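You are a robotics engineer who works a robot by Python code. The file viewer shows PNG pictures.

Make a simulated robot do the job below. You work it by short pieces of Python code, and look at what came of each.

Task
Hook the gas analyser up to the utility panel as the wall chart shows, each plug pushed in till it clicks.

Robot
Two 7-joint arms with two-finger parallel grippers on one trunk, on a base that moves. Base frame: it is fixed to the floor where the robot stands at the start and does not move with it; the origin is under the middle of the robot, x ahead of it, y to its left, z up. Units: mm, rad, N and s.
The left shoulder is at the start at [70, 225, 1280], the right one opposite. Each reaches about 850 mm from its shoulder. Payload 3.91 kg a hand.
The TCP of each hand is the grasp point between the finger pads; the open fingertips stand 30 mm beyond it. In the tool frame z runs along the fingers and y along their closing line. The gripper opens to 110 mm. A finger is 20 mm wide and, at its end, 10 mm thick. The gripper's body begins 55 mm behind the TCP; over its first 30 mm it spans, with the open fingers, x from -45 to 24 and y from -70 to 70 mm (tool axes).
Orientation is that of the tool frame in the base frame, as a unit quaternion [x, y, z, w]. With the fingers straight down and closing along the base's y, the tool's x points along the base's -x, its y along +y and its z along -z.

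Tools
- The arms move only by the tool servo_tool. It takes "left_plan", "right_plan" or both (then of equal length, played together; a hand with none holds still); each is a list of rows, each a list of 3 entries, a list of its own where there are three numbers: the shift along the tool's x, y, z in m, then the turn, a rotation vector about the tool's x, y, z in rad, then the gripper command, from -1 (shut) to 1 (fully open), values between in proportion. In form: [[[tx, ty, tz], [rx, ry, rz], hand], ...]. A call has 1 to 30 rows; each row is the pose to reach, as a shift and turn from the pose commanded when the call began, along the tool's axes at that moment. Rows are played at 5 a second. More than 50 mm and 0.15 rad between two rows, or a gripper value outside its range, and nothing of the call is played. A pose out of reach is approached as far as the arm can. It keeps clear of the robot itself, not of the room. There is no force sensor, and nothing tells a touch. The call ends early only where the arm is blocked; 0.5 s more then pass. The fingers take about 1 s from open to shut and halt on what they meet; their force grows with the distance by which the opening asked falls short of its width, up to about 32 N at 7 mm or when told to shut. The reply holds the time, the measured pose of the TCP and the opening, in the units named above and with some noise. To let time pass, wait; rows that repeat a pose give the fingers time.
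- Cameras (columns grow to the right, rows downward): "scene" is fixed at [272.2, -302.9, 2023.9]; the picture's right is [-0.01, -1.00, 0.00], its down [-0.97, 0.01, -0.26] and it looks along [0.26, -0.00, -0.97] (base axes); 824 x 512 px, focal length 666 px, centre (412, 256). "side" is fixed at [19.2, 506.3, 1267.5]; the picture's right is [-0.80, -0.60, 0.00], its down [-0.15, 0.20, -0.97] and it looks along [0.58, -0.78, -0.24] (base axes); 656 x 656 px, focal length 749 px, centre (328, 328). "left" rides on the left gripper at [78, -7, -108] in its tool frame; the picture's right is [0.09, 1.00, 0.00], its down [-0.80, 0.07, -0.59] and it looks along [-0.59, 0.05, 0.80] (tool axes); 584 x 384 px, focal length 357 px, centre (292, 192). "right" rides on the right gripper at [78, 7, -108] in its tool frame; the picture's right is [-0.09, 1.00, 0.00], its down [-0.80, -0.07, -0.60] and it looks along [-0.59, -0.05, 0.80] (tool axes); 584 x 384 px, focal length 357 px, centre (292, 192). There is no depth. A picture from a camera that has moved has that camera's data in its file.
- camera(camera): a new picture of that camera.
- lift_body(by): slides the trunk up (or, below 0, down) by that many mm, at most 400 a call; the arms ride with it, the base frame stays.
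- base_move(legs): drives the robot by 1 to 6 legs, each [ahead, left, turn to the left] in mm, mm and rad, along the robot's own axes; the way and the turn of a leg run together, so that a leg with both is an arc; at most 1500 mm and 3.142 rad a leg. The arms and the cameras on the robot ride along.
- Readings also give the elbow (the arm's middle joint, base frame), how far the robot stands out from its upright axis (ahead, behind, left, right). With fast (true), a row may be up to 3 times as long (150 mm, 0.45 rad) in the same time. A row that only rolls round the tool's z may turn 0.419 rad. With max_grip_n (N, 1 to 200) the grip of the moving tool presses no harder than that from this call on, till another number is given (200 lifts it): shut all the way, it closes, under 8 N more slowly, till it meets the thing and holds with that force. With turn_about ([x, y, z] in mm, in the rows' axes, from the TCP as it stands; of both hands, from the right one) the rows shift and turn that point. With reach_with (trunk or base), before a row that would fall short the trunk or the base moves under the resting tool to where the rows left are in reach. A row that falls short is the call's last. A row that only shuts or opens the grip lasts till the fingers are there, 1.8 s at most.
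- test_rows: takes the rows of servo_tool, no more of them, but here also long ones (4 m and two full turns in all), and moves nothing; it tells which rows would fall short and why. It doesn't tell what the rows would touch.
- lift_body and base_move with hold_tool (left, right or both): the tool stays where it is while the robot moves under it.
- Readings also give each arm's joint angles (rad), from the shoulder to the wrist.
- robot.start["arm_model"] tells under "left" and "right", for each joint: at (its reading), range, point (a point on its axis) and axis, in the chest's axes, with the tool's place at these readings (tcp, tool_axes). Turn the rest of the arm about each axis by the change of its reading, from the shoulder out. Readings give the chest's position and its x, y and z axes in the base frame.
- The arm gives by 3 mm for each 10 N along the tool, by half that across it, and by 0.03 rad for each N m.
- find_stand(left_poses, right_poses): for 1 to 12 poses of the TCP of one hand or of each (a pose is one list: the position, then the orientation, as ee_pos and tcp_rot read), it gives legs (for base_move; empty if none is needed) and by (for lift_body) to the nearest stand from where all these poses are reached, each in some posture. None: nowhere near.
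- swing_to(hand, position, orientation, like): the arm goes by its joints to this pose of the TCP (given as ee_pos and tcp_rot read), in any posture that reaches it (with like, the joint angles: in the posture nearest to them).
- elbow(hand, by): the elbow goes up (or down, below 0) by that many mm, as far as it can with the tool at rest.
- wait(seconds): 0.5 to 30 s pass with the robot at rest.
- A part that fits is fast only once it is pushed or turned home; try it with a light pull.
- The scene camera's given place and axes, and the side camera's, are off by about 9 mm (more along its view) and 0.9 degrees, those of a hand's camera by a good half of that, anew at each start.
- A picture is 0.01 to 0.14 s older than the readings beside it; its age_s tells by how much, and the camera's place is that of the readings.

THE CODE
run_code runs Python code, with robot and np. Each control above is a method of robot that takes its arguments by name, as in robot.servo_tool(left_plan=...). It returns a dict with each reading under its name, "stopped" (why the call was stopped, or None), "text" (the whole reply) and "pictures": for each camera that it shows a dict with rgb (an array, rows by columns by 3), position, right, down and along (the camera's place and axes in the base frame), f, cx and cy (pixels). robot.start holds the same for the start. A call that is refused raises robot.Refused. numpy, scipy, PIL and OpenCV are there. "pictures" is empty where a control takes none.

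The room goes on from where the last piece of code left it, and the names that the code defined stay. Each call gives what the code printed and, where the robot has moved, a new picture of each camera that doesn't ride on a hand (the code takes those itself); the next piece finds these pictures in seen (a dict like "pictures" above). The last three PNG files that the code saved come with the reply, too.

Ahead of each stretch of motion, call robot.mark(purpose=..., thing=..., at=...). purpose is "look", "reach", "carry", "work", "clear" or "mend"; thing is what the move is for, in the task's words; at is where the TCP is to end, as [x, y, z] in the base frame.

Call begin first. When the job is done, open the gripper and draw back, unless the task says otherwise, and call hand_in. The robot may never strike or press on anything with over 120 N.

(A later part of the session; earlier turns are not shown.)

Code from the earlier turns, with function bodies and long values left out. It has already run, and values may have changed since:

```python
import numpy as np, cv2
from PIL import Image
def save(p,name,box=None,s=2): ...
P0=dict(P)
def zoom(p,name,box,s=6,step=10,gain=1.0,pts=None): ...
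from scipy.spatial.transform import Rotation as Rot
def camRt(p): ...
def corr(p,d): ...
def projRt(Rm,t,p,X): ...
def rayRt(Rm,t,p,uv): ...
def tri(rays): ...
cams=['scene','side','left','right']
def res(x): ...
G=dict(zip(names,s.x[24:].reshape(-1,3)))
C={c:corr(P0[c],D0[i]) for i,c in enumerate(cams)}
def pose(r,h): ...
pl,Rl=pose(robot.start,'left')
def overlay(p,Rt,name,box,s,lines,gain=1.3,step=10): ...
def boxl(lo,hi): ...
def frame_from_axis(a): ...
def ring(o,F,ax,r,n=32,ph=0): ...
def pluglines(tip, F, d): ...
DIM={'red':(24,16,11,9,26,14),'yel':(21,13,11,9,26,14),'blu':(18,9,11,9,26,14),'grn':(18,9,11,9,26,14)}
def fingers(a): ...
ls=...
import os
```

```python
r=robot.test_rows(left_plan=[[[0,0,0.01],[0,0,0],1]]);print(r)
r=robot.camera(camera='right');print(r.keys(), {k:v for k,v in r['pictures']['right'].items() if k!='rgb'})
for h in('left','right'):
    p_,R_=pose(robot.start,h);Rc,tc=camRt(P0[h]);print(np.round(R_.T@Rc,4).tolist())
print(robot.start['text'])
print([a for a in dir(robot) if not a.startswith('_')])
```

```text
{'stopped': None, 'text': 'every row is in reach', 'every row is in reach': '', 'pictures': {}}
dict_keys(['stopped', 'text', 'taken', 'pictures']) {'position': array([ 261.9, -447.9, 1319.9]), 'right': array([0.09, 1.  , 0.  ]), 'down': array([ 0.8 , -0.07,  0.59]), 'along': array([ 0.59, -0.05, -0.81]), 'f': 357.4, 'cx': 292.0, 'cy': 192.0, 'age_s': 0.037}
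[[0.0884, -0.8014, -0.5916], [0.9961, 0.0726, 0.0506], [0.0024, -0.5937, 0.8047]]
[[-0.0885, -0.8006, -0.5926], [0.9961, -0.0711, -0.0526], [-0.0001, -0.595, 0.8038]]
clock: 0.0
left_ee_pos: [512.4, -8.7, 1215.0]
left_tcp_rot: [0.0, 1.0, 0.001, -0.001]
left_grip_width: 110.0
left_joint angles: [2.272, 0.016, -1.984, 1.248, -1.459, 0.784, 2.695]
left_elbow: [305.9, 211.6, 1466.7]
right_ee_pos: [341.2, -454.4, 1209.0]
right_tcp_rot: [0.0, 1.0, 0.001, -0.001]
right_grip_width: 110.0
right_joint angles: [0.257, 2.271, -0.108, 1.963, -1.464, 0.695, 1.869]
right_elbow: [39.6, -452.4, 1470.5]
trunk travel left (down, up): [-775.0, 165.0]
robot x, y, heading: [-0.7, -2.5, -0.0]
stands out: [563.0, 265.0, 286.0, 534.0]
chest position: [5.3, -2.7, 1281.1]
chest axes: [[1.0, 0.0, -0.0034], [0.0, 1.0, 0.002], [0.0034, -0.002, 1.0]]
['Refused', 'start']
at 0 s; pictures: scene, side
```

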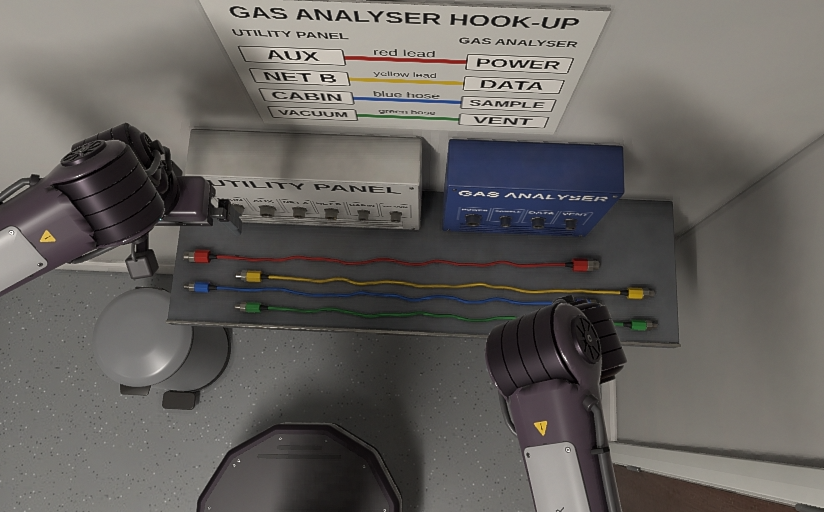

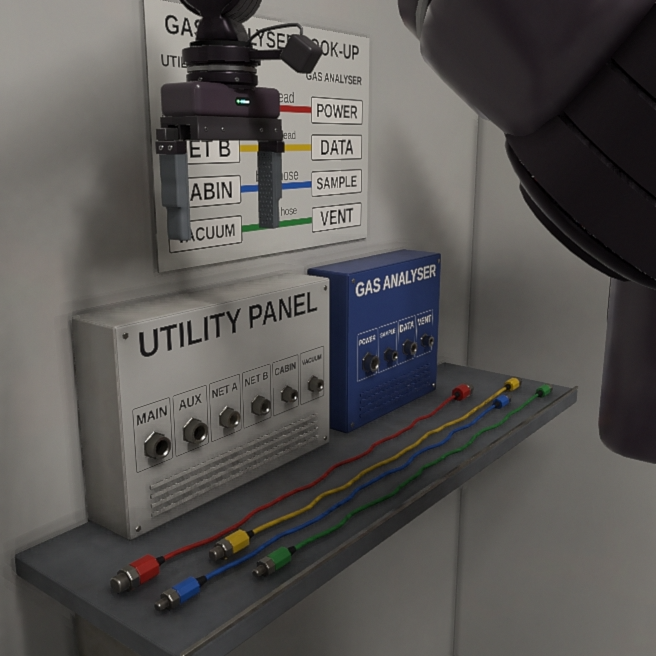

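```python
AM=robot.start['arm_model']
def fk(h,q):
    m=AM[h];Rr=np.eye(3);t=np.zeros(3);pts=[];axs=[]
    for i in range(7):
        a=np.array(m['axis'][i]);a=a/np.linalg.norm(a);p=np.array(m['point'][i])
        pts.append(Rr@p+t);axs.append(Rr@a)
        Ri=Rot.from_rotvec(a*(q[i]-m['at'][i])).as_matrix()
        t=t+Rr@(p-Ri@p);Rr=Rr@Ri
    return Rr@np.array(m['tcp'])+t,Rr@np.array(m['tool_axes']).T,np.array(pts),np.array(axs)
def ik(h,p,Rm,q0,chest,n=60):
    q=np.array(q0,float);rg=np.array(AM[h]['range']);mid=rg.mean(1);hw=(rg[:,1]-rg[:,0])/2
    for it in range(n):
        pp,RR,pts,axs=fk(h,q)
        e=np.r_[(p-chest-pp)/300,Rot.from_matrix(Rm@RR.T).as_rotvec()]
        J=np.r_[np.cross(axs,pp-pts).T/300,axs.T]
        Ji=J.T@np.linalg.inv(J@J.T+1e-3*np.eye(6))
        u=(q-mid)/hw
        dq=Ji@e+(np.eye(7)-Ji@J)@(-0.15*u**3*(it<n-10))
        dq*=min(1,0.25/np.abs(dq).max())
        q=np.clip(q+dq,rg[:,0],rg[:,1])
    return q,np.linalg.norm(e[:3])*300,np.linalg.norm(e[3:]),pts+chest
def toolR(axis,theta,roll=0):
    # plug axis direction (horizontal), fingers pitched forward by theta, camera behind; roll about the plug axis
    a=np.array(axis,float);a/=np.linalg.norm(a);F=frame_from_axis(a);up=F[:,2]
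    z=np.sin(theta)*a-np.cos(theta)*up;x=-np.cos(theta)*a-np.sin(theta)*up;y=np.cross(z,x)
    return Rot.from_rotvec(a*roll).as_matrix()@np.array([x,y,z]).T
al=0.0375;N=np.array([np.cos(al),-np.sin(al),0]);Yp=np.array([np.sin(al),np.cos(al),0])
TH=np.radians(22)
PAIR={'red':('AUX','POWER'),'yel':('NETB','DATA'),'blu':('CABIN','SAMPLE'),'grn':('VACUUM','VENT')}
for by,bx,bz in ((-270,0,0),(-270,0,-100),(-270,40,-50)):
    chest=np.array([5.3+bx,-2.7+by,1281+bz]);print(chest)
    for h,sg,e in(('left',1,'L'),('right',-1,'R')):
        q=AM[h]['at']
        for k in ('red','blu','yel','grn'):
            Rm=toolR(sg*Yp,TH);g=G[k+e]+sg*Yp*27
            q,ep,er,pts=ik(h,g-Rm[:,2]*24,Rm,q,chest);print(h,k,'pick',q,round(ep),round(er,2),pts[3].round(),pts[4].round())
            Rm=toolR(N,TH);g=G[PAIR[k][0 if sg>0 else 1]]-N*22
            q,ep,er,pts=ik(h,g-Rm[:,2]*24,Rm,q,chest);print(h,k,'ins ',q,round(ep),round(er,2),pts[3].round(),pts[4].round())
```

```text
[   5.3 -272.7 1281. ]
left red pick [ 0.47  0.22  0.1   1.28 -1.1  -1.83  2.43] 0 0.0 [ 222.   21. 1029.] [ 501.   68. 1067.]
left red ins  [ 0.29 -0.06  0.12  1.78 -0.34 -1.69  0.18] 0 0.0 [ 176.  -62. 1000.] [ 434.  -26. 1116.]
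left blu pick [ 0.2   0.44 -0.31  1.64  0.43 -1.82  1.34] 0 0.0 [ 146.   78. 1017.] [ 420.   -2. 1037.]
left blu ins  [ 0.37  0.   -0.45  1.7   0.1  -1.69  0.32] 0 0.0 [ 198.  -53. 1008.] [ 430. -178. 1118.]
left yel pick [ 0.37  0.38 -0.57  1.56  0.49 -1.89  1.48] 0 0.0 [ 189.   54. 1023.] [ 440.  -81. 1037.]
left yel ins  [ 0.32  0.02 -0.32  1.76  0.12 -1.69  0.17] 0 0.0 [ 183.  -45. 1002.] [ 429. -135. 1117.]
left grn pick [ 0.22  0.47 -0.59  1.78  0.49 -1.93  1.56] 0 0.0 [ 147.   80. 1018.] [ 385.  -77. 1035.]
left grn ins  [ 0.44 -0.04 -0.57  1.61  0.08 -1.68  0.46] 0 0.0 [ 214.  -69. 1018.] [ 432. -223. 1119.]
right red pick [-1.15  2.57  1.04  1.38 -1.47 -0.19  3.  ] 231 0.92 [ 313. -644. 1380.] [ 545. -484. 1329.]
right red ins  [-1.15  2.57  0.93  1.74 -0.92 -0.15  2.87] 73 0.16 [ 313. -645. 1378.] [ 474. -439. 1262.]
right blu pick [-1.15  2.57  0.95  1.62 -1.47 -0.19  3.  ] 193 1.14 [ 313. -645. 1378.] [ 501. -453. 1280.]
right blu ins  [-1.15  2.57  0.82  1.78 -0.85 -0.13  2.78] 13 0.03 [ 313. -646. 1376.] [ 465. -452. 1231.]
right yel pick [-1.15  2.35  0.94  1.53 -1.4  -0.26  3.  ] 187 0.87 [ 279. -697. 1363.] [ 516. -558. 1285.]
right yel ins  [-1.12  2.45  0.74  1.81 -0.8  -0.12  2.65] 0 0.0 [ 293. -676. 1373.] [ 460. -500. 1223.]
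right grn pick [-1.15  2.25  0.87  1.72 -1.38 -0.31  3.  ] 153 0.96 [ 259. -719. 1353.] [ 476. -564. 1248.]
right grn ins  [-1.05  2.34  0.63  1.81 -0.74 -0.09  2.53] 0 0.0 [ 266. -703. 1376.] [ 455. -553. 1223.]
[   5.3 -272.7 1181. ]
left red pick [ 1.3   0.66 -1.22  1.25 -1.47 -0.71  3.  ] 105 0.62 [ 312.  125. 1123.] [ 566.   -5. 1145.]
left red ins  [ 1.68  0.87 -1.59  1.72 -1.37 -0.19  2.37] 0 0.0 [ 279.  171. 1204.] [ 480.  -31. 1224.]
left blu pick [ 1.4   0.81 -1.48  1.62 -1.47 -0.56  3.  ] 104 0.89 [ 290.  158. 1146.] [ 501.  -35. 1137.]
left blu ins  [ 1.75  0.42 -1.68  1.61 -1.38 -0.18  2.72] 0 0.0 [ 349.   58. 1231.] [ 476. -197. 1225.]
left yel pick [ 1.38  0.49 -1.42  1.5  -1.47 -0.66  3.  ] 146 1.07 [ 340.   80. 1133.] [ 512. -148. 1142.]
left yel ins  [ 1.74  0.58 -1.66  1.68 -1.37 -0.19  2.63] 0 0.0 [ 329.  102. 1225.] [ 478. -142. 1225.]
left grn pick [ 1.56  0.59 -1.74  1.85 -1.47 -0.42  3.  ] 109 1.35 [ 331.  106. 1176.] [ 435. -155. 1128.]
left grn ins  [ 1.75  0.25 -1.67  1.5  -1.4  -0.18  2.78] 0 0.0 [ 362.   10. 1232.] [ 474. -253. 1225.]
right red pick [-1.15  2.57  1.08  1.42 -1.47 -0.11  3.  ] 131 0.95 [ 313. -644. 1280.] [ 536. -471. 1235.]
right red ins  [-1.12  2.57  1.11  1.77 -1.15 -0.02  2.84] 24 0.07 [ 309. -643. 1291.] [ 462. -412. 1224.]
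right blu pick [-1.15  2.47  1.02  1.74 -1.47 -0.11  3.  ] 84 1.16 [ 299. -669. 1273.] [ 477. -462. 1187.]
right blu ins  [-0.94  2.55  0.87  1.84 -0.99  0.05  2.8 ] 0 0.0 [ 287. -649. 1324.] [ 451. -439. 1219.]
right yel pick [-1.15  2.26  1.    1.6  -1.47 -0.16  3.  ] 76 0.83 [ 262. -715. 1256.] [ 501. -571. 1192.]
right yel ins  [-0.87  2.43  0.76  1.87 -0.95  0.06  2.69] 0 0.0 [ 260. -681. 1324.] [ 449. -493. 1219.]
right grn pick [-1.15  2.1   0.94  1.84 -1.47 -0.21  3.  ] 36 0.92 [ 228. -745. 1240.] [ 448. -583. 1157.]
right grn ins  [-0.79  2.32  0.65  1.87 -0.92  0.08  2.55] 0 0.0 [ 233. -707. 1321.] [ 446. -546. 1219.]
[  45.3 -272.7 1231. ]
left red pick [ 1.14  0.75 -1.2   1.41 -1.47 -0.75  3.  ] 89 0.67 [ 326.  146. 1142.] [ 570.   -2. 1138.]
left red ins  [ 1.5   0.96 -1.5   1.88 -1.34 -0.33  2.4 ] 0 0.0 [ 299.  189. 1218.] [ 488.  -25. 1225.]
left blu pick [ 1.14  0.86 -1.31  1.71 -1.47 -0.72  3.  ] 104 0.89 [ 305.  169. 1148.] [ 512.  -27. 1133.]
left blu ins  [ 1.63  0.47 -1.67  1.76 -1.37 -0.32  2.81] 0 0.0 [ 388.   72. 1247.] [ 486. -196. 1226.]
left yel pick [ 1.17  0.52 -1.32  1.6  -1.47 -0.83  3.  ] 152 1.09 [ 362.   88. 1131.] [ 524. -147. 1138.]
left yel ins  [ 1.61  0.64 -1.64  1.83 -1.36 -0.33  2.7 ] 0 0.0 [ 363.  118. 1240.] [ 488. -139. 1226.]
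left grn pick [ 1.35  0.61 -1.68  1.93 -1.47 -0.62  3.  ] 122 1.42 [ 362.  110. 1173.] [ 442. -160. 1125.]
left grn ins  [ 1.64  0.29 -1.67  1.65 -1.39 -0.31  2.88] 0 0.0 [ 404.   21. 1249.] [ 484. -252. 1226.]
right red pick [-1.15  2.57  1.01  1.56 -1.47 -0.14  3.  ] 152 1.08 [ 353. -644. 1329.] [ 553. -455. 1252.]
right red ins  [-1.15  2.57  1.05  1.91 -1.09 -0.15  2.94] 16 0.04 [ 353. -644. 1330.] [ 470. -403. 1230.]
right blu pick [-1.15  2.46  0.94  1.84 -1.47 -0.16  3.  ] 113 1.24 [ 338. -671. 1321.] [ 497. -460. 1211.]
right blu ins  [-1.01  2.51  0.83  1.98 -0.94 -0.1   2.87] 0 0.0 [ 330. -660. 1356.] [ 461. -443. 1223.]
right yel pick [-1.15  2.22  0.92  1.72 -1.43 -0.24  3.  ] 100 0.92 [ 293. -724. 1301.] [ 516. -570. 1210.]
right yel ins  [-0.92  2.37  0.71  2.01 -0.89 -0.09  2.73] 0 0.0 [ 299. -694. 1357.] [ 458. -498. 1223.]
right grn pick [-1.15  2.08  0.85  1.92 -1.42 -0.3   3.  ] 63 0.99 [ 262. -750. 1285.] [ 464. -581. 1176.]
right grn ins  [-0.83  2.24  0.58  2.01 -0.85 -0.07  2.58] 0 0.0 [ 266. -723. 1353.] [ 454. -552. 1223.]
at 0 s; pictures: none, as the robot has not moved
```

```python
def toolRF(axis,theta,roll=0):
    return toolR(axis,theta,roll)@np.diag([-1,-1,1])
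def ik2(h,p,Rm,q0,chest,n=40,w=0.0):
    q=np.array(q0,float);rg=np.array(AM[h]['range']);mid=rg.mean(1);hw=(rg[:,1]-rg[:,0])/2
    for it in range(n):
        pp,RR,pts,axs=fk(h,q)
        e=np.r_[(p-chest-pp)/300,Rot.from_matrix(Rm@RR.T).as_rotvec()]
        if w==0 and np.linalg.norm(e)<1e-4:break
        J=np.r_[np.cross(axs,pp-pts).T/300,axs.T]
        u=(q-mid)/hw
        free=np.ones(7)
        for _ in range(3):
            Jf=J*free
            Ji=Jf.T@np.linalg.inv(Jf@Jf.T+1e-3*np.eye(6))
            dq=Ji@e+(np.diag(free)-Ji@Jf)@(-w*u**5*(it<n-6))
            bad=((q<=rg[:,0]+1e-6)&(dq<0))|((q>=rg[:,1]-1e-6)&(dq>0))
            if not bad.any():break
            free[bad]=0
        dq*=min(1,0.3/max(np.abs(dq).max(),1e-9))
        q=np.clip(q+dq,rg[:,0],rg[:,1])
    return q,np.linalg.norm(e[:3])*300,np.linalg.norm(e[3:]),pts+chest
def margin(h,q):
    rg=np.array(AM[h]['range']);return np.minimum(q-rg[:,0],rg[:,1]-q).min()
rng=np.random.default_rng(0)
def sols(h,p,Rm,chest,n=25):
    rg=np.array(AM[h]['range']);o=[]
    for i in range(n):
        q,ep,er,pts=ik2(h,p,Rm,rng.uniform(rg[:,0],rg[:,1]),chest,50,0.3)
        if ep<2 and er<0.01 and not any(np.abs(q-a[0]).max()<0.5 for a in o):o.append((q,margin(h,q),pts[3]))
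    return sorted(o,key=lambda a:-a[1])
chest=np.array([5.3,-272.7,1381])
for nm,f,th in(('B',toolR,22),('F',toolRF,30)):
    for h,sg,e in(('left',1,'L'),('right',-1,'R')):
        k='yel'
        Rm=f(sg*Yp,np.radians(th));g=G[k+e]+sg*Yp*27
        print(nm,h,'pick');[print('   ',a[0],round(a[1],2),a[2].round()) for a in sols(h,g-Rm[:,2]*24,Rm,chest)[:4]]
        Rm=f(N,np.radians(th));g=G[PAIR[k][0 if sg>0 else 1]]-N*22
        print(nm,h,'ins');[print('   ',a[0],round(a[1],2),a[2].round()) for a in sols(h,g-Rm[:,2]*24,Rm,chest)[:4]]
```

```text
B left pick
    [ 0.34  0.22 -0.58  1.24  0.78 -1.6   1.23] 0.41 [ 185.   10. 1109.]
    [ 0.29  0.27 -0.46  1.33  0.09 -1.61  1.81] 0.39 [ 172.   27. 1107.]
    [ 1.29  0.38 -2.01  1.1  -1.24 -0.28 -2.37] 0.23 [ 342.   50. 1293.]
    [ 0.42  0.02 -0.45  1.02  1.4  -1.4   0.54] 0.06 [ 211.  -50. 1115.]
B left ins
    [ 0.42  0.22 -0.38  1.48 -1.03 -1.3   1.36] 0.44 [ 208.   14. 1120.]
    [ 0.98  0.54 -1.24  1.45 -1.14 -0.73  2.13] 0.32 [ 297.   93. 1239.]
    [ 0.24 -0.1  -0.34  1.54  0.74 -1.38 -0.44] 0.3 [ 160.  -82. 1096.]
B right pick
    [ 0.15  0.36 -0.12  1.36  0.17 -1.52  1.5 ] 0.49 [ 134. -598. 1107.]
    [ 0.26  0.22 -0.16  1.21  1.05 -1.42  0.66] 0.42 [ 167. -557. 1104.]
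    [ 1.27  0.74 -1.98  1.18 -1.12 -0.31 -2.58] 0.34 [ 293. -684. 1306.]
    [ 0.41 -0.06  0.24  1.11  1.33 -1.03  0.1 ] 0.14 [ 208. -481. 1115.]
B right ins
    [ 0.21  0.18  0.01  1.61 -0.91 -1.36  0.96] 0.55 [ 152. -550. 1098.]
    [ 0.12  0.04  0.01  1.69 -0.22 -1.42  0.25] 0.44 [ 127. -508. 1087.]
    [ 0.15 -0.07 -0.06  1.66  0.6  -1.4  -0.52] 0.33 [ 136. -473. 1089.]
    [ 0.73  0.77 -0.92  1.57 -1.14 -0.75  1.95] 0.33 [ 232. -692. 1222.]
F left pick
    [ 0.42  0.29 -0.51  1.19 -0.74 -1.64 -0.52] 0.36 [ 207.   32. 1124.]
    [ 0.37  0.32 -0.64  1.28  0.01 -1.65 -1.13] 0.36 [ 190.   38. 1118.]
    [ 1.18  0.3  -1.86  0.96 -1.38 -0.49  0.75] 0.08 [ 340.   24. 1265.]
    [ 0.47 -0.28 -0.01  0.91  1.47 -0.8  -2.86] 0.0 [ 220. -129. 1134.]
F left ins
    [ 0.45  0.44 -0.65  1.61 -0.8  -1.13 -1.7 ] 0.66 [ 205.   72. 1139.]
    [ 1.18  0.62 -1.62  1.59 -0.88 -0.7  -0.88] 0.59 [ 308.  113. 1284.]
    [ 0.13 -0.27 -0.21  1.61  0.8  -1.13  2.45] 0.13 [ 128. -130. 1098.]
F right pick
    [ 0.3   0.51 -0.29  1.25 -0.81 -1.5  -0.6 ] 0.51 [ 167. -638. 1136.]
    [ 0.22  0.41 -0.39  1.29  0.62 -1.52 -1.86] 0.49 [ 150. -608. 1115.]
    [ 1.07  0.69 -1.64  1.09 -1.29 -0.63  0.5 ] 0.17 [ 284. -672. 1264.]
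    [ 0.65 -0.4   0.91  1.15  1.15 -0.3   2.92] 0.0 [ 253. -393. 1165.]
F right ins
    [ 0.88  0.91 -1.26  1.7  -0.83 -0.72 -1.15] 0.63 [ 229. -720. 1260.]
    [ 0.45  0.76 -0.68  1.69 -0.89 -0.91 -1.48] 0.57 [ 184. -693. 1185.]
    [ 0.09 -0.28  0.09  1.72  0.66 -1.18  2.35] 0.12 [ 118. -414. 1096.]
at 0 s; pictures: none, as the robot has not moved
```

```python
import itertools
O_p=G['MAIN']+N*15  # point on the panel face
def sd_box(Pw,lo,hi):
    # box in panel axes (N,Yp,z) about O_p(z abs)
    d=Pw-np.r_[O_p[:2],0];c=np.stack([d@N,d@Yp,d[...,2]],-1)
    q=np.maximum(np.array(lo)-c,c-np.array(hi));return np.linalg.norm(np.maximum(q,0),axis=-1)+np.minimum(q.max(-1),0)
def pc(X): d=X-np.r_[O_p[:2],0];return np.array([d@N,d@Yp,d[2]])
print({k:pc(G[k]).round(1) for k in G})
ROOM={'wall':((72,-2000,0),(300,2000,3000)),'util':((0,-312,853),(80,40,1094)),'ana':((0,-613,853),(80,-351,1094)),'shelf':((-192,-775,825),(80,130,858)),'rwall':((-420,-1500,0),(300,-870,3000))}
def handpts(h,a=20):
    cy=-7 if h=='left' else 7
    o=[]
    def bx(lo,hi,st=8):
        g=[np.linspace(l,u,max(2,int((u-l)/st)+1)) for l,u in zip(lo,hi)]
        return np.array(list(itertools.product(*g)))
    o={'body':bx((-24,-57,-105),(24,57,-55),6),'conn':bx((-45,-22,-110),(-24,22,-55)),'flange':bx((-35,-35,-150),(35,35,-105)),'cam':bx((74,cy-18,-150),(116,cy+18,-106)),'br':bx((30,cy-8,-135),(80,cy+8,-122)),
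       'f':np.r_[bx((-10,a,0),(10,a+10,30),5),bx((-10,-a-10,0),(10,-a,30),5),bx((-10,a,-55),(10,a+16,0),5),bx((-10,-a-16,-55),(10,-a,0),5)]}
    return o
def clear_arm(h,q,chest,a=55):
    pp,RR,pts,axs=fk(h,q);pts=pts+chest;pp=pp+chest
    H=np.vstack(list(handpts(h,a).values()))@RR.T+pp
    S=np.vstack([np.linspace(pts[i],pts[j],6) for i,j in((1,3),(3,4),(4,5))])
    return {k:round(min(sd_box(H,*b).min(),sd_box(S,*b).min()-65)) for k,b in ROOM.items()},pp,pts
chest0=np.array([5.3,-2.7,1381.]);dB=np.array([0,-270,0])
tgt={}
for h,sg,pw,roll in(('right',-1,np.array([470,-565,1030.]),0),('left',1,np.array([460,60,1060.]),0)):
    Rm=toolR(sg*Yp,np.radians(20),roll)
    q,ep,er,pts=ik2(h,pw,Rm,[0.3,0.3,-0.3,1.4,0,-1.5,1.5],chest0+dB,60,0.2);print(h,q,ep,er,pts[3])
    tgt[h]=(pw,Rm,q)
    for t in np.linspace(0,1,11):
        c,pp,pts=clear_arm(h,(1-t)*np.array(AM[h]['at'])+t*q,chest0);print('  ',round(t,1),c,pp.round(),pts[3].round())
```

```text
{'U_TL': array([  -0.6,   28.2, 1080.9]), 'U_BL': array([ -0.7,  28.3, 865. ]), 'U_TR': array([  -1.1, -298.8, 1081. ]), 'U_BR': array([  -1.1, -298.9,  865. ]), 'G_TL': array([  -0.7, -362.7, 1081.4]), 'G_TR': array([  -1.1, -600.6, 1081.3]), 'G_BL': array([  -0.7, -362.7,  865.1]), 'G_BR': array([  -0.9, -600.5,  865.2]), 'MAIN': array([-15. ,  -0. , 953.8]), 'AUX': array([-14.2, -54.1, 953.8]), 'NETA': array([ -14.4, -108. ,  953.6]), 'NETB': array([ -14.4, -162. ,  953.7]), 'CABIN': array([ -14.4, -216.2,  953.5]), 'VACUUM': array([ -14. , -270.7,  953.5]), 'POWER': array([ -14.6, -400.4,  952.8]), 'SAMPLE': array([ -14.4, -454.6,  953. ]), 'DATA': array([ -14.5, -508.8,  952.9]), 'VENT': array([ -14.5, -563. ,  953.2]), 'redL': array([-70.1,  51. , 865.4]), 'yelL': array([-101.5,  -45.1,  862.6]), 'bluL': array([-125.3,   45.1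,  861.5]), 'grnL': array([-157.9,  -49.5,  861.5]), 'redR': array([ -56.4, -572.2,  864.6]), 'yelR': array([-102.4, -669.3,  862.9]), 'bluR': array([-126.2, -577.4,  861.5]), 'grnR': array([-158.1, -673.7,  861.5]), 'redLt': array([-71.2, 110.5, 865.9]), 'yelLt': array([-102. ,   13.9,  863. ]), 'bluLt': array([-125.6,  104.1,  862.5]), 'grnLt': array([-157.4,    9.7,  862. ]), 'redRt': array([ -54.6, -632.8,  865.4]), 'yelRt': array([-101.2, -729.4,  863.2]), 'grnRt': array([-156. , -734.9,  856.9]), 'shBL': array([ 74.7, 129. , 851.4]), 'shBR': array([  74.4, -772.8,  851.4]), 'lipR': array([-189.8, -773.1,  855.5])}
right [ 0.18  0.38 -0.27  1.83  0.17 -2.01  1.65] 1.7053025658242404e-13 9.062503654004704e-16 [ 141.6  -601.03 1109.51]
   0.0 {'wall': 269, 'util': 331, 'ana': 314, 'shelf': 432, 'rwall': 328} [ 338. -452. 1316.] [  41. -456. 1573.]
   0.1 {'wall': 235, 'util': 264, 'ana': 233, 'shelf': 384, 'rwall': 309} [ 400. -462. 1276.] [  54. -488. 1527.]
   0.2 {'wall': 173, 'util': 199, 'ana': 168, 'shelf': 351, 'rwall': 284} [ 465. -460. 1246.] [  68. -510. 1477.]
   0.3 {'wall': 115, 'util': 150, 'ana': 121, 'shelf': 333, 'rwall': 268} [ 522. -452. 1227.] [  82. -523. 1422.]
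   0.4 {'wall': 73, 'util': 122, 'ana': 92, 'shelf': 327, 'rwall': 264} [ 566. -445. 1216.] [  95. -524. 1367.]
   0.5 {'wall': 33, 'util': 118, 'ana': 84, 'shelf': 302, 'rwall': 270} [ 593. -442. 1204.] [ 107. -515. 1312.]
   0.6 {'wall': 13, 'util': 115, 'ana': 57, 'shelf': 274, 'rwall': 288} [ 601. -441. 1183.] [ 118. -495. 1259.]
   0.7 {'wall': 15, 'util': 96, 'ana': 33, 'shelf': 251, 'rwall': 316} [ 590. -434. 1150.] [ 127. -466. 1211.]
   0.8 {'wall': 38, 'util': 64, 'ana': 1, 'shelf': 204, 'rwall': 354} [ 562. -411. 1106.] [ 134. -428. 1169.]
   0.9 {'wall': 82, 'util': 34, 'ana': 10, 'shelf': 161, 'rwall': 399} [ 521. -365. 1062.] [ 139. -382. 1135.]
   1.0 {'wall': 136, 'util': 64, 'ana': 72, 'shelf': 140, 'rwall': 450} [ 470. -295. 1030.] [ 142. -331. 1110.]
left [ 0.12  0.39 -0.11  1.93  0.11 -2.01  1.51] 5.430818225892878 0.015562719783335975 [ 123.4    44.05 1098.69]
   0.0 {'wall': 115, 'util': 218, 'ana': 346, 'shelf': 432, 'rwall': 763} [ 509.   -6. 1320.] [ 305.  212. 1570.]
   0.1 {'wall': 122, 'util': 151, 'ana': 271, 'shelf': 367, 'rwall': 716} [ 513.  -72. 1265.] [ 338.  222. 1518.]
   0.2 {'wall': 127, 'util': 119, 'ana': 225, 'shelf': 335, 'rwall': 647} [ 511. -142. 1243.] [ 360.  232. 1462.]
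   0.3 {'wall': 111, 'util': 119, 'ana': 208, 'shelf': 342, 'rwall': 596} [ 517. -194. 1254.] [ 370.  243. 1402.]
   0.4 {'wall': 81, 'util': 136, 'ana': 205, 'shelf': 370, 'rwall': 584} [ 545. -209. 1283.] [ 367.  255. 1341.]
   0.5 {'wall': 40, 'util': 153, 'ana': 243, 'shelf': 383, 'rwall': 618} [ 591. -175. 1305.] [ 352.  268. 1282.]
   0.6 {'wall': 9, 'util': 141, 'ana': 294, 'shelf': 343, 'rwall': 704} [ 638.  -93. 1296.] [ 324.  281. 1228.]
   0.7 {'wall': -19, 'util': 92, 'ana': 333, 'shelf': 319, 'rwall': 797} [ 660.   20. 1250.] [ 285.  294. 1181.]
   0.8 {'wall': -10, 'util': 111, 'ana': 385, 'shelf': 261, 'rwall': 872} [ 638.  142. 1179.] [ 237.  308. 1144.]
   0.9 {'wall': 59, 'util': 127, 'ana': 458, 'shelf': 236, 'rwall': 951} [ 566.  252. 1107.] [ 182.  322. 1119.]
   1.0 {'wall': 170, 'util': 196, 'ana': 533, 'shelf': 251, 'rwall': 1010} [ 459.  332. 1055.] [ 124.  336. 1107.]
at 0 s; pictures: none, as the robot has not moved
```

```python
def rel(p0,R0,p,Rm,g):
    return [((p-p0)@R0/1000).tolist(),Rot.from_matrix(R0.T@Rm).as_rotvec().tolist(),float(g)]
off=np.array([0,270,-100.])
for h,sg,e,k in(('right',-1,'R','red'),('left',1,'L','blu')):
    p0,R0=pose(robot.start,h)
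    Rp=toolR(sg*Yp,np.radians(20));g=G[k+e]+sg*Yp*27-Rp[:,2]*24
    Ri=toolR(N,np.radians(20));gi=G[PAIR[k][0 if sg>0 else 1]]-N*22-Ri[:,2]*24
    for nm,seq in(('direct',[(g+[0,0,80],Rp),(g,Rp),(gi-N*50,Ri),(gi,Ri)]),('via',[(gi-N*60+[0,0,80],Ri),(g+[0,0,60],Rp),(g,Rp),(gi-N*50,Ri),(gi,Ri)])):
        print(h,nm,robot.test_rows(**{h+'_plan':[rel(p0,R0,p+off,Rm,0) for p,Rm in seq]})['text'])
```

```text
right direct right hand would fall short: row 1, 2, 3, 4 (row 1: joint 5, 7 at its end (1 is at the shoulder); short by 223.0 mm and 0.873 rad; another posture of the arm reaches the last pose; with reach_with the robot looks for a place from which the rows are in reach)
right via right hand would fall short: row 1, 2, 3, 4, 5 (row 1: joint 1, 2 at its end (1 is at the shoulder); short by 39.0 mm and 0.035 rad; another posture of the arm reaches the last pose; with reach_with the robot looks for a place from which the rows are in reach)
left direct left hand would fall short: row 1, 2, 3 (row 1: joint 5, 7 at its end (1 is at the shoulder); short by 412.0 mm and 1.292 rad; another posture of the arm reaches the last pose; with reach_with the robot looks for a place from which the rows are in reach)
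left via left hand would fall short: row 2, 3, 4 (row 2: joint 5, 7 at its end (1 is at the shoulder); short by 225.0 mm and 1.187 rad; another posture of the arm reaches the last pose; with reach_with the robot looks for a place from which the rows are in reach)
at 0 s; pictures: scene, side
```

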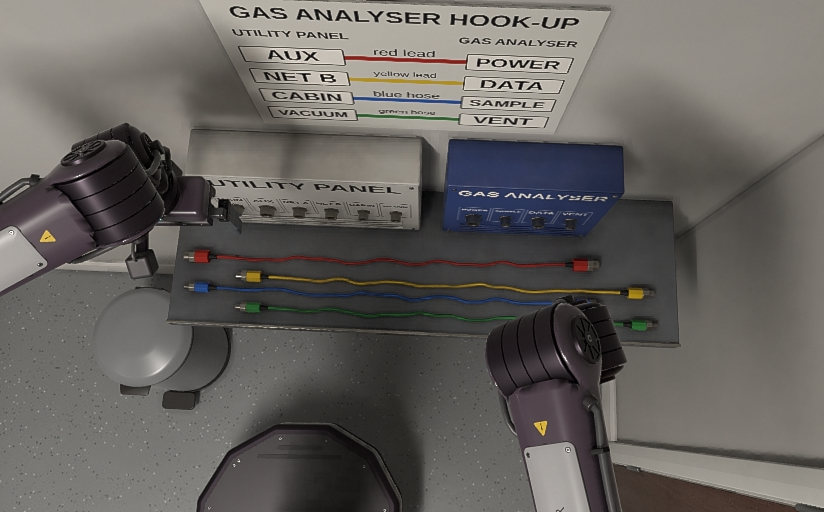

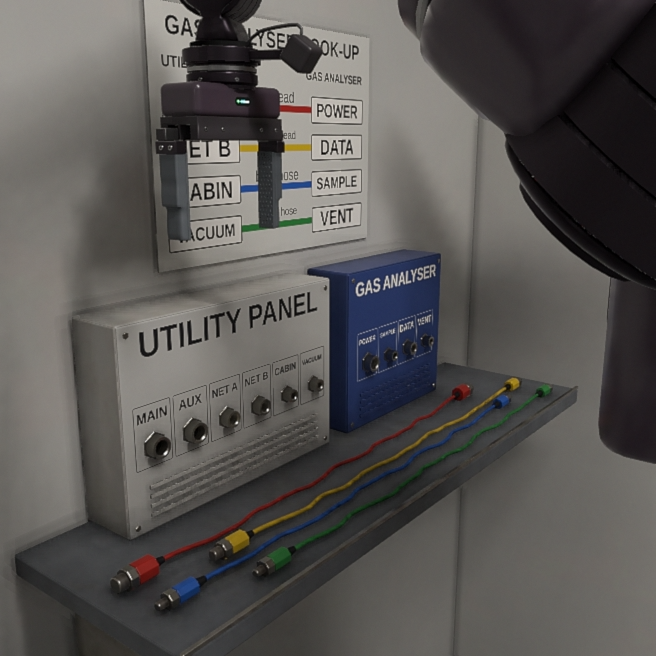

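```python
chest0=np.array([5.3,-2.7,1401.])
HP={h:np.vstack([v[::7] for v in handpts(h,55).values()]) for h in('left','right')}
def pathclear(h,qa,qb,chest,n=11):
    m=1e9;dev=0;pa=fk(h,qa)[0];pb=fk(h,qb)[0];zmin=1e9
    for t in np.linspace(0,1,n):
        pp,RR,pts,axs=fk(h,(1-t)*np.array(qa)+t*np.array(qb))
        u=(pb-pa)/np.linalg.norm(pb-pa);s_=np.clip((pp-pa)@u,0,np.linalg.norm(pb-pa));dev=max(dev,np.linalg.norm(pp-pa-u*s_));zmin=min(zmin,pp[2]-min(pa[2],pb[2]))
        H=HP[h]@RR.T+pp+chest;S=pts[3:6]+chest
        m=min(m,min(min(sd_box(H,*b).min(),sd_box(S,*b).min()-65) for b in ROOM.values()))
    return m,dev,zmin
for h,sg,yw in(('right',-1,-560),('left',1,-20)):
    out=[]
    for x in (340,380,420):
      for z in (980,1030):
        for yaw in (0.4,0.8,1.2):
          for seed in ([0.2,0.3,-0.3,1.7,0,-1.7,0.2+yaw],[0.3,0.5,-0.4,1.7,-0.9,-1.5,1.2+yaw]):
            Rm=toolR([np.cos(yaw),sg*np.sin(yaw),0],np.radians(20));pw=np.array([x,yw,z])
            q,ep,er,pts=ik2(h,pw,Rm,seed,chest0+dB,40,0.15)
            if ep<1 and er<0.01:
                out.append((pathclear(h,AM[h]['at'],q,chest0),margin(h,q),x,z,yaw,q))
    print(h)
    for o in sorted(out,key=lambda o:-o[0][0])[:36]:print('  ',np.round(o[0]),round(o[1],2),o[2:])
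```

```text
right
   [132. 100.   0.] 0.3 (340, 980, 0.4, array([-0.51,  0.25,  0.24,  2.22, -0.96, -1.31,  1.34]))
   [124. 114.   0.] 0.31 (340, 980, 0.8, array([-0.47,  0.3 ,  0.11,  2.2 , -0.76, -1.49,  1.64]))
   [111. 138.   0.] 0.18 (340, 1030, 0.8, array([-0.46,  0.1 ,  0.2 ,  2.33, -0.66, -1.64,  1.34]))
   [107. 138.   0.] 0.34 (340, 980, 1.2, array([-0.41,  0.3 ,  0.02,  2.16, -0.57, -1.67,  1.88]))
   [106. 117.   0.] 0.42 (380, 980, 0.8, array([-0.33,  0.26,  0.09,  2.1 , -0.73, -1.53,  1.57]))
   [104. 106.   0.] 0.4 (380, 980, 0.4, array([-0.36,  0.17,  0.23,  2.12, -0.91, -1.38,  1.21]))
   [103. 154.   0.] 0.15 (340, 1030, 0.4, array([-0.48, -0.13,  0.35,  2.36, -0.69, -1.51,  0.74]))
   [ 99. 151.   0.] 0.2 (340, 1030, 1.2, array([-0.39,  0.19,  0.08,  2.28, -0.51, -1.81,  1.7 ]))
   [ 93. 136.   0.] 0.29 (380, 1030, 0.8, array([-0.31,  0.11,  0.16,  2.22, -0.62, -1.69,  1.31]))
   [ 91. 191.   0.] 0.13 (340, 1030, 0.4, array([-0.57,  0.1 ,  0.07,  2.38,  0.19, -1.49,  0.22]))
   [ 91. 147.   0.] 0.26 (380, 1030, 0.4, array([-0.34, -0.08,  0.31,  2.26, -0.67, -1.57,  0.76]))
   [ 89. 172.   0.] 0.16 (340, 1030, 0.8, array([-0.51,  0.4 , -0.06,  2.35,  0.15, -1.62,  0.93]))
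   [ 88. 183.   0.] 0.24 (380, 1030, 0.4, array([-0.41,  0.11,  0.06,  2.27,  0.14, -1.55,  0.27]))
   [ 84. 177.   0.] 0.22 (340, 1030, 1.2, array([-0.39,  0.49, -0.16,  2.29,  0.15, -1.79,  1.41]))
   [ 81. 140.   0.] 0.36 (420, 1030, 0.4, array([-0.2 , -0.04,  0.28,  2.14, -0.69, -1.6 ,  0.8 ]))
   [ 81. 109.   0.] 0.51 (420, 980, 0.4, array([-0.22,  0.17,  0.2 ,  2.  , -0.89, -1.42,  1.17]))
   [ 78. 168.   0.] 0.29 (340, 980, 0.8, array([-0.53,  0.42, -0.11,  2.23,  0.15, -1.48,  0.99]))
   [ 78. 176.   0.] 0.34 (340, 980, 1.2, array([-0.41,  0.51, -0.22,  2.18,  0.18, -1.65,  1.45]))
   [ 78. 178.   0.] 0.26 (340, 980, 0.4, array([-0.6 ,  0.08,  0.11,  2.26, -0.02, -1.34,  0.39]))
   [ 77. 169.   0.] 0.27 (380, 1030, 0.8, array([-0.35,  0.36, -0.08,  2.24,  0.12, -1.66,  0.92]))
   [ 73. 120.   0.] 0.45 (420, 980, 0.8, array([-0.19,  0.25,  0.06,  1.98, -0.72, -1.56,  1.54]))
   [ 72. 141.   0.] 0.31 (380, 980, 1.2, array([-0.26,  0.28, -0.01,  2.05, -0.54, -1.7 ,  1.83]))
   [ 69. 151.   0.] 0.17 (380, 1030, 1.2, array([-0.24,  0.2 ,  0.04,  2.17, -0.46, -1.84,  1.66]))
   [ 67. 135.   0.] 0.3 (420, 1030, 0.8, array([-0.17,  0.13,  0.13,  2.1 , -0.61, -1.71,  1.3 ]))
   [ 66. 177.   0.] 0.35 (420, 1030, 0.4, array([-0.26,  0.12,  0.06,  2.16,  0.09, -1.58,  0.31]))
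   [ 64. 166.   0.] 0.39 (380, 980, 0.8, array([-0.38,  0.37, -0.11,  2.13,  0.11, -1.52,  0.97]))
   [ 63. 174.   0.] 0.35 (380, 980, 0.4, array([-0.45,  0.1 ,  0.08,  2.16, -0.  , -1.4 ,  0.39]))
   [ 62. 176.   0.] 0.19 (380, 1030, 1.2, array([-0.24,  0.44, -0.17,  2.18,  0.11, -1.82,  1.38]))
   [ 53. 168.   0.] 0.32 (420, 1030, 0.8, array([-0.2 ,  0.32, -0.09,  2.12,  0.08, -1.69,  0.91]))
   [ 53. 171.   0.] 0.46 (420, 980, 0.4, array([-0.3 ,  0.12,  0.06,  2.05, -0.01, -1.43,  0.41]))
   [ 47. 176.   0.] 0.32 (380, 980, 1.2, array([-0.27,  0.45, -0.23,  2.07,  0.14, -1.68,  1.42]))
   [ 45. 152.   0.] 0.16 (420, 1030, 1.2, array([-0.1 ,  0.21,  0.01,  2.04, -0.45, -1.85,  1.65]))
   [ 43. 144.   0.] 0.3 (420, 980, 1.2, array([-0.13,  0.27, -0.03,  1.93, -0.53, -1.71,  1.8 ]))
   [ 41. 177.   0.] 0.18 (420, 1030, 1.2, array([-0.1 ,  0.4 , -0.19,  2.06,  0.09, -1.83,  1.36]))
   [ 40. 166.   0.] 0.46 (420, 980, 0.8, array([-0.24,  0.34, -0.12,  2.01,  0.08, -1.55,  0.96]))
   [ 29. 178.   0.] 0.31 (420, 980, 1.2, array([-0.13,  0.41, -0.23,  1.95,  0.11, -1.7 ,  1.4 ]))
left
   [115. 257.   0.] 0.28 (340, 980, 0.4, array([-0.49,  0.37,  0.05,  2.24, -0.86, -1.37,  1.45]))
   [115. 256.   0.] 0.3 (340, 980, 0.8, array([-0.43,  0.38, -0.06,  2.21, -0.68, -1.55,  1.74]))
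   [115. 296.   0.] 0.12 (340, 1030, 0.4, array([-0.56,  0.32, -0.11,  2.39,  0.18, -1.52,  0.52]))
   [115. 306.   0.] 0.14 (340, 1030, 0.4, array([-0.5 ,  0.04,  0.17,  2.37, -0.73, -1.54,  1.02]))
   [115. 281.   0.] 0.18 (340, 1030, 0.8, array([-0.44,  0.2 ,  0.03,  2.34, -0.63, -1.7 ,  1.5 ]))
   [111. 267.   0.] 0.14 (340, 1030, 1.2, array([-0.35,  0.27, -0.09,  2.28, -0.45, -1.87,  1.81]))
   [105. 267.   0.] 0.27 (380, 1030, 0.8, array([-0.29,  0.19,  0.  ,  2.23, -0.58, -1.73,  1.44]))
   [102. 291.   0.] 0.25 (380, 1030, 0.4, array([-0.35,  0.04,  0.14,  2.27, -0.67, -1.59,  0.96]))
   [ 97. 253.   0.] 0.12 (380, 1030, 1.2, array([-0.21,  0.25, -0.12,  2.17, -0.41, -1.88,  1.76]))
   [ 96. 255.   0.] 0.38 (380, 980, 0.4, array([-0.35,  0.27,  0.06,  2.13, -0.84, -1.42,  1.33]))
   [ 94. 286.   0.] 0.23 (380, 1030, 0.4, array([-0.4 ,  0.27, -0.11,  2.29,  0.14, -1.57,  0.5 ]))
   [ 93. 260.   0.] 0.16 (340, 1030, 0.8, array([-0.42,  0.54, -0.26,  2.35,  0.17, -1.68,  1.13]))
   [ 89. 295.   0.] 0.25 (340, 980, 0.4, array([-0.58,  0.33, -0.12,  2.27,  0.12, -1.37,  0.59]))
   [ 89. 245.   0.] 0.15 (340, 1030, 1.2, array([-0.29,  0.56, -0.34,  2.29,  0.16, -1.85,  1.56]))
   [ 88. 274.   0.] 0.36 (420, 1030, 0.4, array([-0.21,  0.04,  0.13,  2.15, -0.66, -1.63,  0.95]))
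   [ 88. 249.   0.] 0.41 (380, 980, 0.8, array([-0.29,  0.32, -0.07,  2.1 , -0.66, -1.59,  1.66]))
   [ 86. 256.   0.] 0.28 (340, 980, 1.2, array([-0.36,  0.36, -0.15,  2.16, -0.49, -1.73,  1.96]))
   [ 84. 253.   0.] 0.27 (380, 1030, 0.8, array([-0.28,  0.45, -0.25,  2.24,  0.13, -1.71,  1.08]))
   [ 84. 260.   0.] 0.28 (340, 980, 0.8, array([-0.43,  0.56, -0.32,  2.23,  0.19, -1.54,  1.18]))
   [ 80. 252.   0.] 0.26 (420, 1030, 0.8, array([-0.15,  0.18, -0.02,  2.11, -0.56, -1.75,  1.41]))
   [ 80. 275.   0.] 0.34 (420, 1030, 0.4, array([-0.25,  0.23, -0.11,  2.17,  0.11, -1.6 ,  0.48]))
   [ 79. 245.   0.] 0.28 (420, 1030, 0.8, array([-0.15,  0.39, -0.25,  2.12,  0.1 , -1.73,  1.05]))
   [ 77. 239.   0.] 0.12 (420, 1030, 1.2, array([-0.07,  0.24, -0.13,  2.04, -0.39, -1.89,  1.73]))
   [ 72. 237.   0.] 0.13 (380, 1030, 1.2, array([-0.16,  0.48, -0.33,  2.17,  0.13, -1.87,  1.51]))
   [ 70. 248.   0.] 0.29 (340, 980, 1.2, array([-0.3 ,  0.58, -0.41,  2.17,  0.2 , -1.71,  1.59]))
   [ 69. 285.   0.] 0.34 (380, 980, 0.4, array([-0.43,  0.27, -0.12,  2.17,  0.09, -1.42,  0.56]))
   [ 68. 244.   0.] 0.49 (420, 980, 0.4, array([-0.21,  0.23,  0.05,  2.02, -0.82, -1.46,  1.27]))
   [ 68. 230.   0.] 0.13 (420, 1030, 1.2, array([-0.04,  0.42, -0.33,  2.05,  0.11, -1.88,  1.47]))
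   [ 64. 237.   0.] 0.4 (420, 980, 0.8, array([-0.16,  0.28, -0.08,  1.99, -0.66, -1.6 ,  1.61]))
   [ 58. 246.   0.] 0.26 (380, 980, 1.2, array([-0.22,  0.32, -0.16,  2.05, -0.46, -1.75,  1.9 ]))
   [ 55. 255.   0.] 0.39 (380, 980, 0.8, array([-0.3 ,  0.47, -0.3 ,  2.13,  0.14, -1.57,  1.12]))
   [ 46. 247.   0.] 0.42 (420, 980, 0.8, array([-0.18,  0.4 , -0.29,  2.02,  0.11, -1.59,  1.09]))
   [ 45. 275.   0.] 0.45 (420, 980, 0.4, array([-0.29,  0.23, -0.11,  2.06,  0.06, -1.46,  0.55]))
   [ 43. 234.   0.] 0.25 (420, 980, 1.2, array([-0.09,  0.29, -0.17,  1.93, -0.45, -1.75,  1.86]))
   [ 42. 241.   0.] 0.27 (380, 980, 1.2, array([-0.18,  0.5 , -0.39,  2.06,  0.16, -1.73,  1.54]))
   [ 30. 234.   0.] 0.27 (420, 980, 1.2, array([-0.06,  0.43, -0.38,  1.95,  0.14, -1.74,  1.5 ]))
at 0 s; pictures: none, as the robot has not moved
```

```python
h,sg='left',1;out=[]
for x in (320,360,400):
  for yw in (-80,-140,-200):
    for z in (990,1050,1110):
      for yaw,th in ((0,20),(0.4,20),(0.8,20),(0.4,35)):
          seed=[0.3,0.5,-0.4,1.7,-0.9,-1.5,1.2+yaw]
          Rm=toolR([np.cos(yaw),sg*np.sin(yaw),0],np.radians(th));pw=np.array([x,yw,z])
          q,ep,er,pts=ik2(h,pw,Rm,seed,chest0+dB,30,0.1)
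          if ep<1 and er<0.01:
              out.append((pathclear(h,AM[h]['at'],q,chest0),margin(h,q),x,yw,z,yaw,th,q))
for o in sorted(out,key=lambda o:o[0][1])[:30]:print('  ',np.round(o[0]),round(o[1],2),o[2:])
```

```text
[ 85. 152.  -6.] 0.2 (320, -80, 990, 0.4, 35, array([ 0.54,  1.06, -1.47,  2.31, -0.5 , -1.47,  2.34]))
   [ 81. 156.   0.] 0.31 (360, -200, 990, 0.4, 35, array([ 0.38,  0.57, -1.22,  2.06, -0.53, -1.7 ,  2.14]))
   [ 88. 156.  -2.] 0.28 (320, -140, 990, 0.4, 35, array([ 0.37,  0.81, -1.29,  2.23, -0.59, -1.64,  2.3 ]))
   [ 83. 156.   0.] 0.25 (320, -200, 990, 0.4, 35, array([ 0.37,  0.59, -1.31,  2.13, -0.55, -1.76,  2.25]))
   [ 72. 159.   0.] 0.36 (400, -200, 990, 0.4, 35, array([ 0.39,  0.53, -1.14,  1.98, -0.51, -1.64,  2.04]))
   [ 86. 160.   0.] 0.35 (360, -140, 990, 0.4, 35, array([ 0.34,  0.78, -1.17,  2.16, -0.53, -1.58,  2.14]))
   [ 83. 163.   0.] 0.28 (360, -80, 990, 0.4, 35, array([ 0.34,  1.01, -1.18,  2.24, -0.41, -1.43,  2.08]))
   [ 77. 166.   0.] 0.44 (400, -140, 990, 0.4, 35, array([ 0.32,  0.72, -1.06,  2.08, -0.51, -1.54,  2.01]))
   [ 80. 174.   0.] 0.37 (400, -80, 990, 0.4, 35, array([ 0.22,  0.91, -0.95,  2.15, -0.44, -1.4 ,  1.94]))
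   [105. 183.   0.] 0.1 (320, -200, 1050, 0.4, 35, array([ 0.17,  0.51, -1.03,  2.27, -0.66, -1.91,  2.1 ]))
   [104. 186.   0.] 0.15 (360, -200, 1050, 0.4, 35, array([ 0.2 ,  0.47, -0.95,  2.19, -0.64, -1.85,  2.  ]))
   [101. 190.   0.] 0.21 (400, -200, 1050, 0.4, 35, array([ 0.24,  0.43, -0.88,  2.1 , -0.62, -1.8 ,  1.91]))
   [115. 194.  -1.] 0.13 (320, -140, 1050, 0.4, 35, array([ 0.01,  0.69, -0.82,  2.38, -0.74, -1.78,  2.1 ]))
   [115. 196.   0.] 0.33 (320, -200, 990, 0, 20, array([-0.13,  0.44, -0.64,  2.19, -0.81, -1.54,  1.57]))
   [115. 198.  -8.] 0.05 (320, -80, 1050, 0.4, 35, array([-0.16,  0.88, -0.58,  2.47, -0.78, -1.59,  2.1 ]))
   [115. 200.   0.] 0.21 (360, -140, 1050, 0.4, 35, array([ 0.04,  0.62, -0.74,  2.3 , -0.71, -1.73,  1.97]))
   [115. 204.   0.] 0.29 (320, -200, 990, 0.4, 20, array([-0.09,  0.38, -0.72,  2.14, -0.71, -1.72,  1.89]))
   [115. 205.   0.] 0.3 (400, -140, 1050, 0.4, 35, array([ 0.09,  0.55, -0.68,  2.21, -0.69, -1.69,  1.86]))
   [115. 208.   0.] 0.13 (360, -80, 1050, 0.4, 35, array([-0.15,  0.75, -0.48,  2.38, -0.75, -1.57,  1.93]))
   [115. 213.   0.] 0.24 (400, -80, 1050, 0.4, 35, array([-0.09,  0.64, -0.43,  2.28, -0.75, -1.55,  1.8 ]))
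   [115. 214.   0.] 0.42 (360, -200, 990, 0, 20, array([-0.1 ,  0.33, -0.55,  2.1 , -0.8 , -1.54,  1.43]))
   [115. 214.   0.] 0.3 (360, -200, 990, 0.4, 20, array([-0.03,  0.31, -0.65,  2.05, -0.7 , -1.7 ,  1.79]))
   [115. 219.   0.] 0.13 (320, -200, 990, 0.8, 20, array([-0.05,  0.31, -0.76,  2.07, -0.58, -1.87,  2.14]))
   [112. 219.   0.] 0.01 (360, -200, 1110, 0.4, 35, array([ 0.17,  0.4 , -0.87,  2.31, -0.5 , -1.99,  1.75]))
   [115. 221.   0.] 0.32 (400, -200, 990, 0.4, 20, array([ 0.04,  0.24, -0.59,  1.95, -0.7 , -1.68,  1.71]))
   [113. 225.   0.] 0.15 (360, -200, 990, 0.8, 20, array([ 0.01,  0.25, -0.7 ,  1.98, -0.57, -1.85,  2.06]))
   [115. 225.   0.] 0.25 (320, -140, 990, 0, 20, array([-0.32,  0.49, -0.38,  2.27, -0.85, -1.42,  1.45]))
   [115. 225.   0.] 0.47 (400, -200, 990, 0, 20, array([-0.03,  0.25, -0.49,  2.  , -0.8 , -1.53,  1.34]))
   [115. 227.   0.] 0.28 (320, -140, 990, 0.4, 20, array([-0.25,  0.46, -0.49,  2.23, -0.78, -1.61,  1.8 ]))
   [115. 227.   0.] 0.05 (400, -200, 1110, 0.4, 35, array([ 0.17,  0.29, -0.73,  2.21, -0.63, -1.96,  1.72]))
at 0 s; pictures: none, as the robot has not moved
```

```python
def mount(h):
    s=1 if h=='left' else -1
    a=np.array([-0.5921,0.0525*s,0.8042]);a/=np.linalg.norm(a);r=np.array([0.0884*s,0.9961,0]);r-=a*(a@r);r/=np.linalg.norm(r)
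    return np.array([r,np.cross(a,r),a]).T,np.array([78,-6.9*s,-108.])
def tool_from_cam(h,p):
    Rc,tc=camRt(p);Rm,tm=mount(h);Rt=Rc@Rm.T;return tc-Rt@tm,Rt
SH={}
def snap(h,key):
    p=robot.camera(camera=h)['pictures'][h];p['cam']=h;SH[key]=p;return p
def fixed(c,key):
    p=robot.camera(camera=c)['pictures'][c];p['cam']=c;SH[key]=p;return p
for c in cams: P0[c]['cam']=c;SH[c+'0']=P0[c]
def brief(r):
    print('stopped',r['stopped'],'clock',r.get('clock'))
    for h in('left','right'):
        if h+'_ee_pos' in r: print(' ',h,r[h+'_ee_pos'],r[h+'_tcp_rot'],'grip',r[h+'_grip_width'],'q',r[h+'_joint angles'],'elbow',r[h+'_elbow'])
    print('  chest',r.get('chest position'),'base',r.get('robot x, y, heading'))
RD={}
Rm=toolR([np.cos(0.9),-np.sin(0.9),0],np.radians(20));pw=np.array([385,-560,1000.])
q,ep,er,pts=ik2('right',pw,Rm,[-0.33,0.26,0.09,2.1,-0.73,-1.53,1.57],chest0+dB,30,0.05);print(q,ep,pathclear('right',AM['right']['at'],q,chest0,21));RD['right']=(pw-dB,Rm,q)
Rm=toolR([np.cos(0.4),np.sin(0.4),0],np.radians(32));pw=np.array([355,-120,1000.])
q,ep,er,pts=ik2('left',pw,Rm,[0.3,0.78,-1.1,2.16,-0.53,-1.58,2.1],chest0+dB,30,0.02);print(q,ep,pathclear('left',AM['left']['at'],q,chest0,21));RD['left']=(pw-dB,Rm,q)
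robot.mark(purpose='reach',thing='red lead, plug for the gas analyser',at=RD['right'][0].round().tolist())
r=robot.lift_body(by=120);brief(r)
snap('left','l1');snap('right','r1')
for h,k in(('left','l1'),('right','r1')):print(h,tool_from_cam(h,SH[k])[0],tool_from_cam(h,P0[h])[0])
p,Rm,q=RD['right']
r=robot.swing_to(hand='right',position=p.tolist(),orientation=Rot.from_matrix(Rm).as_quat().tolist(),like=q.tolist());print(r['text'])
snap('right','r2');print(tool_from_cam('right',SH['r2'])[0],p,Rot.from_matrix(Rm.T@tool_from_cam('right',SH['r2'])[1]).as_rotvec()*1000)
save(SH['r2'],'a.png')
```

```text
[-0.29  0.21  0.1   2.13 -0.65 -1.64  1.54] 1.9074334131303795e-12 (np.float64(89.53720149877783), np.float64(128.25442226174704), np.float64(0.0))
[ 0.14  0.81 -0.94  2.23 -0.48 -1.55  1.96] 8.566588000478307e-11 (np.float64(96.99467611515466), np.float64(181.36563444372968), np.float64(0.0))
stopped None clock 2.0
  left [512.0, -9.4, 1335.3] [0.001, 1.0, 0.001, -0.001] grip 110.0 q [2.272, 0.016, -1.983, 1.25, -1.461, 0.782, 2.697] elbow [303.8, 213.6, 1588.0]
  right [341.0, -454.5, 1329.5] [0.0, 1.0, 0.002, -0.002] grip 110.0 q [0.257, 2.269, -0.11, 1.963, -1.464, 0.695, 1.869] elbow [42.8, -456.7, 1592.5]
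  chest [4.6, -3.1, 1400.1] base [-0.7, -2.5, -0.0]
left [ 513.53   -8.36 1334.38] [ 511.72   -7.24 1216.09]
right [ 341.19 -454.99 1330.77] [ 339.76 -454.6  1211.78]
clock: 7.2
left_ee_pos: [510.8, -8.4, 1335.2]
left_tcp_rot: [0.0, 1.0, 0.001, -0.001]
left_grip_width: 110.0
left_joint angles: [2.276, 0.01, -1.988, 1.246, -1.457, 0.791, 2.697]
left_elbow: [305.8, 208.2, 1588.0]
right_ee_pos: [386.2, -289.7, 1001.2]
right_tcp_rot: [0.427, 0.888, -0.073, 0.157]
right_grip_width: 110.0
right_joint angles: [-0.302, 0.206, 0.096, 2.145, -0.627, -1.642, 1.513]
right_elbow: [3.0, -286.0, 1115.2]
trunk travel left (down, up): [-895.0, 45.0]
robot x, y, heading: [-0.7, -2.5, -0.0]
stands out: [563.0, 265.0, 287.0, 346.0]
chest position: [4.7, -2.0, 1400.7]
chest axes: [[1.0, 0.0, -0.0033], [0.0, 1.0, 0.0011], [0.0033, -0.0011, 1.0]]
[ 384.14 -291.61 1001.71] [ 385. -290. 1000.] [-4.08  0.58 -3.  ]
at 7 s; pictures: scene, side, a.png
```

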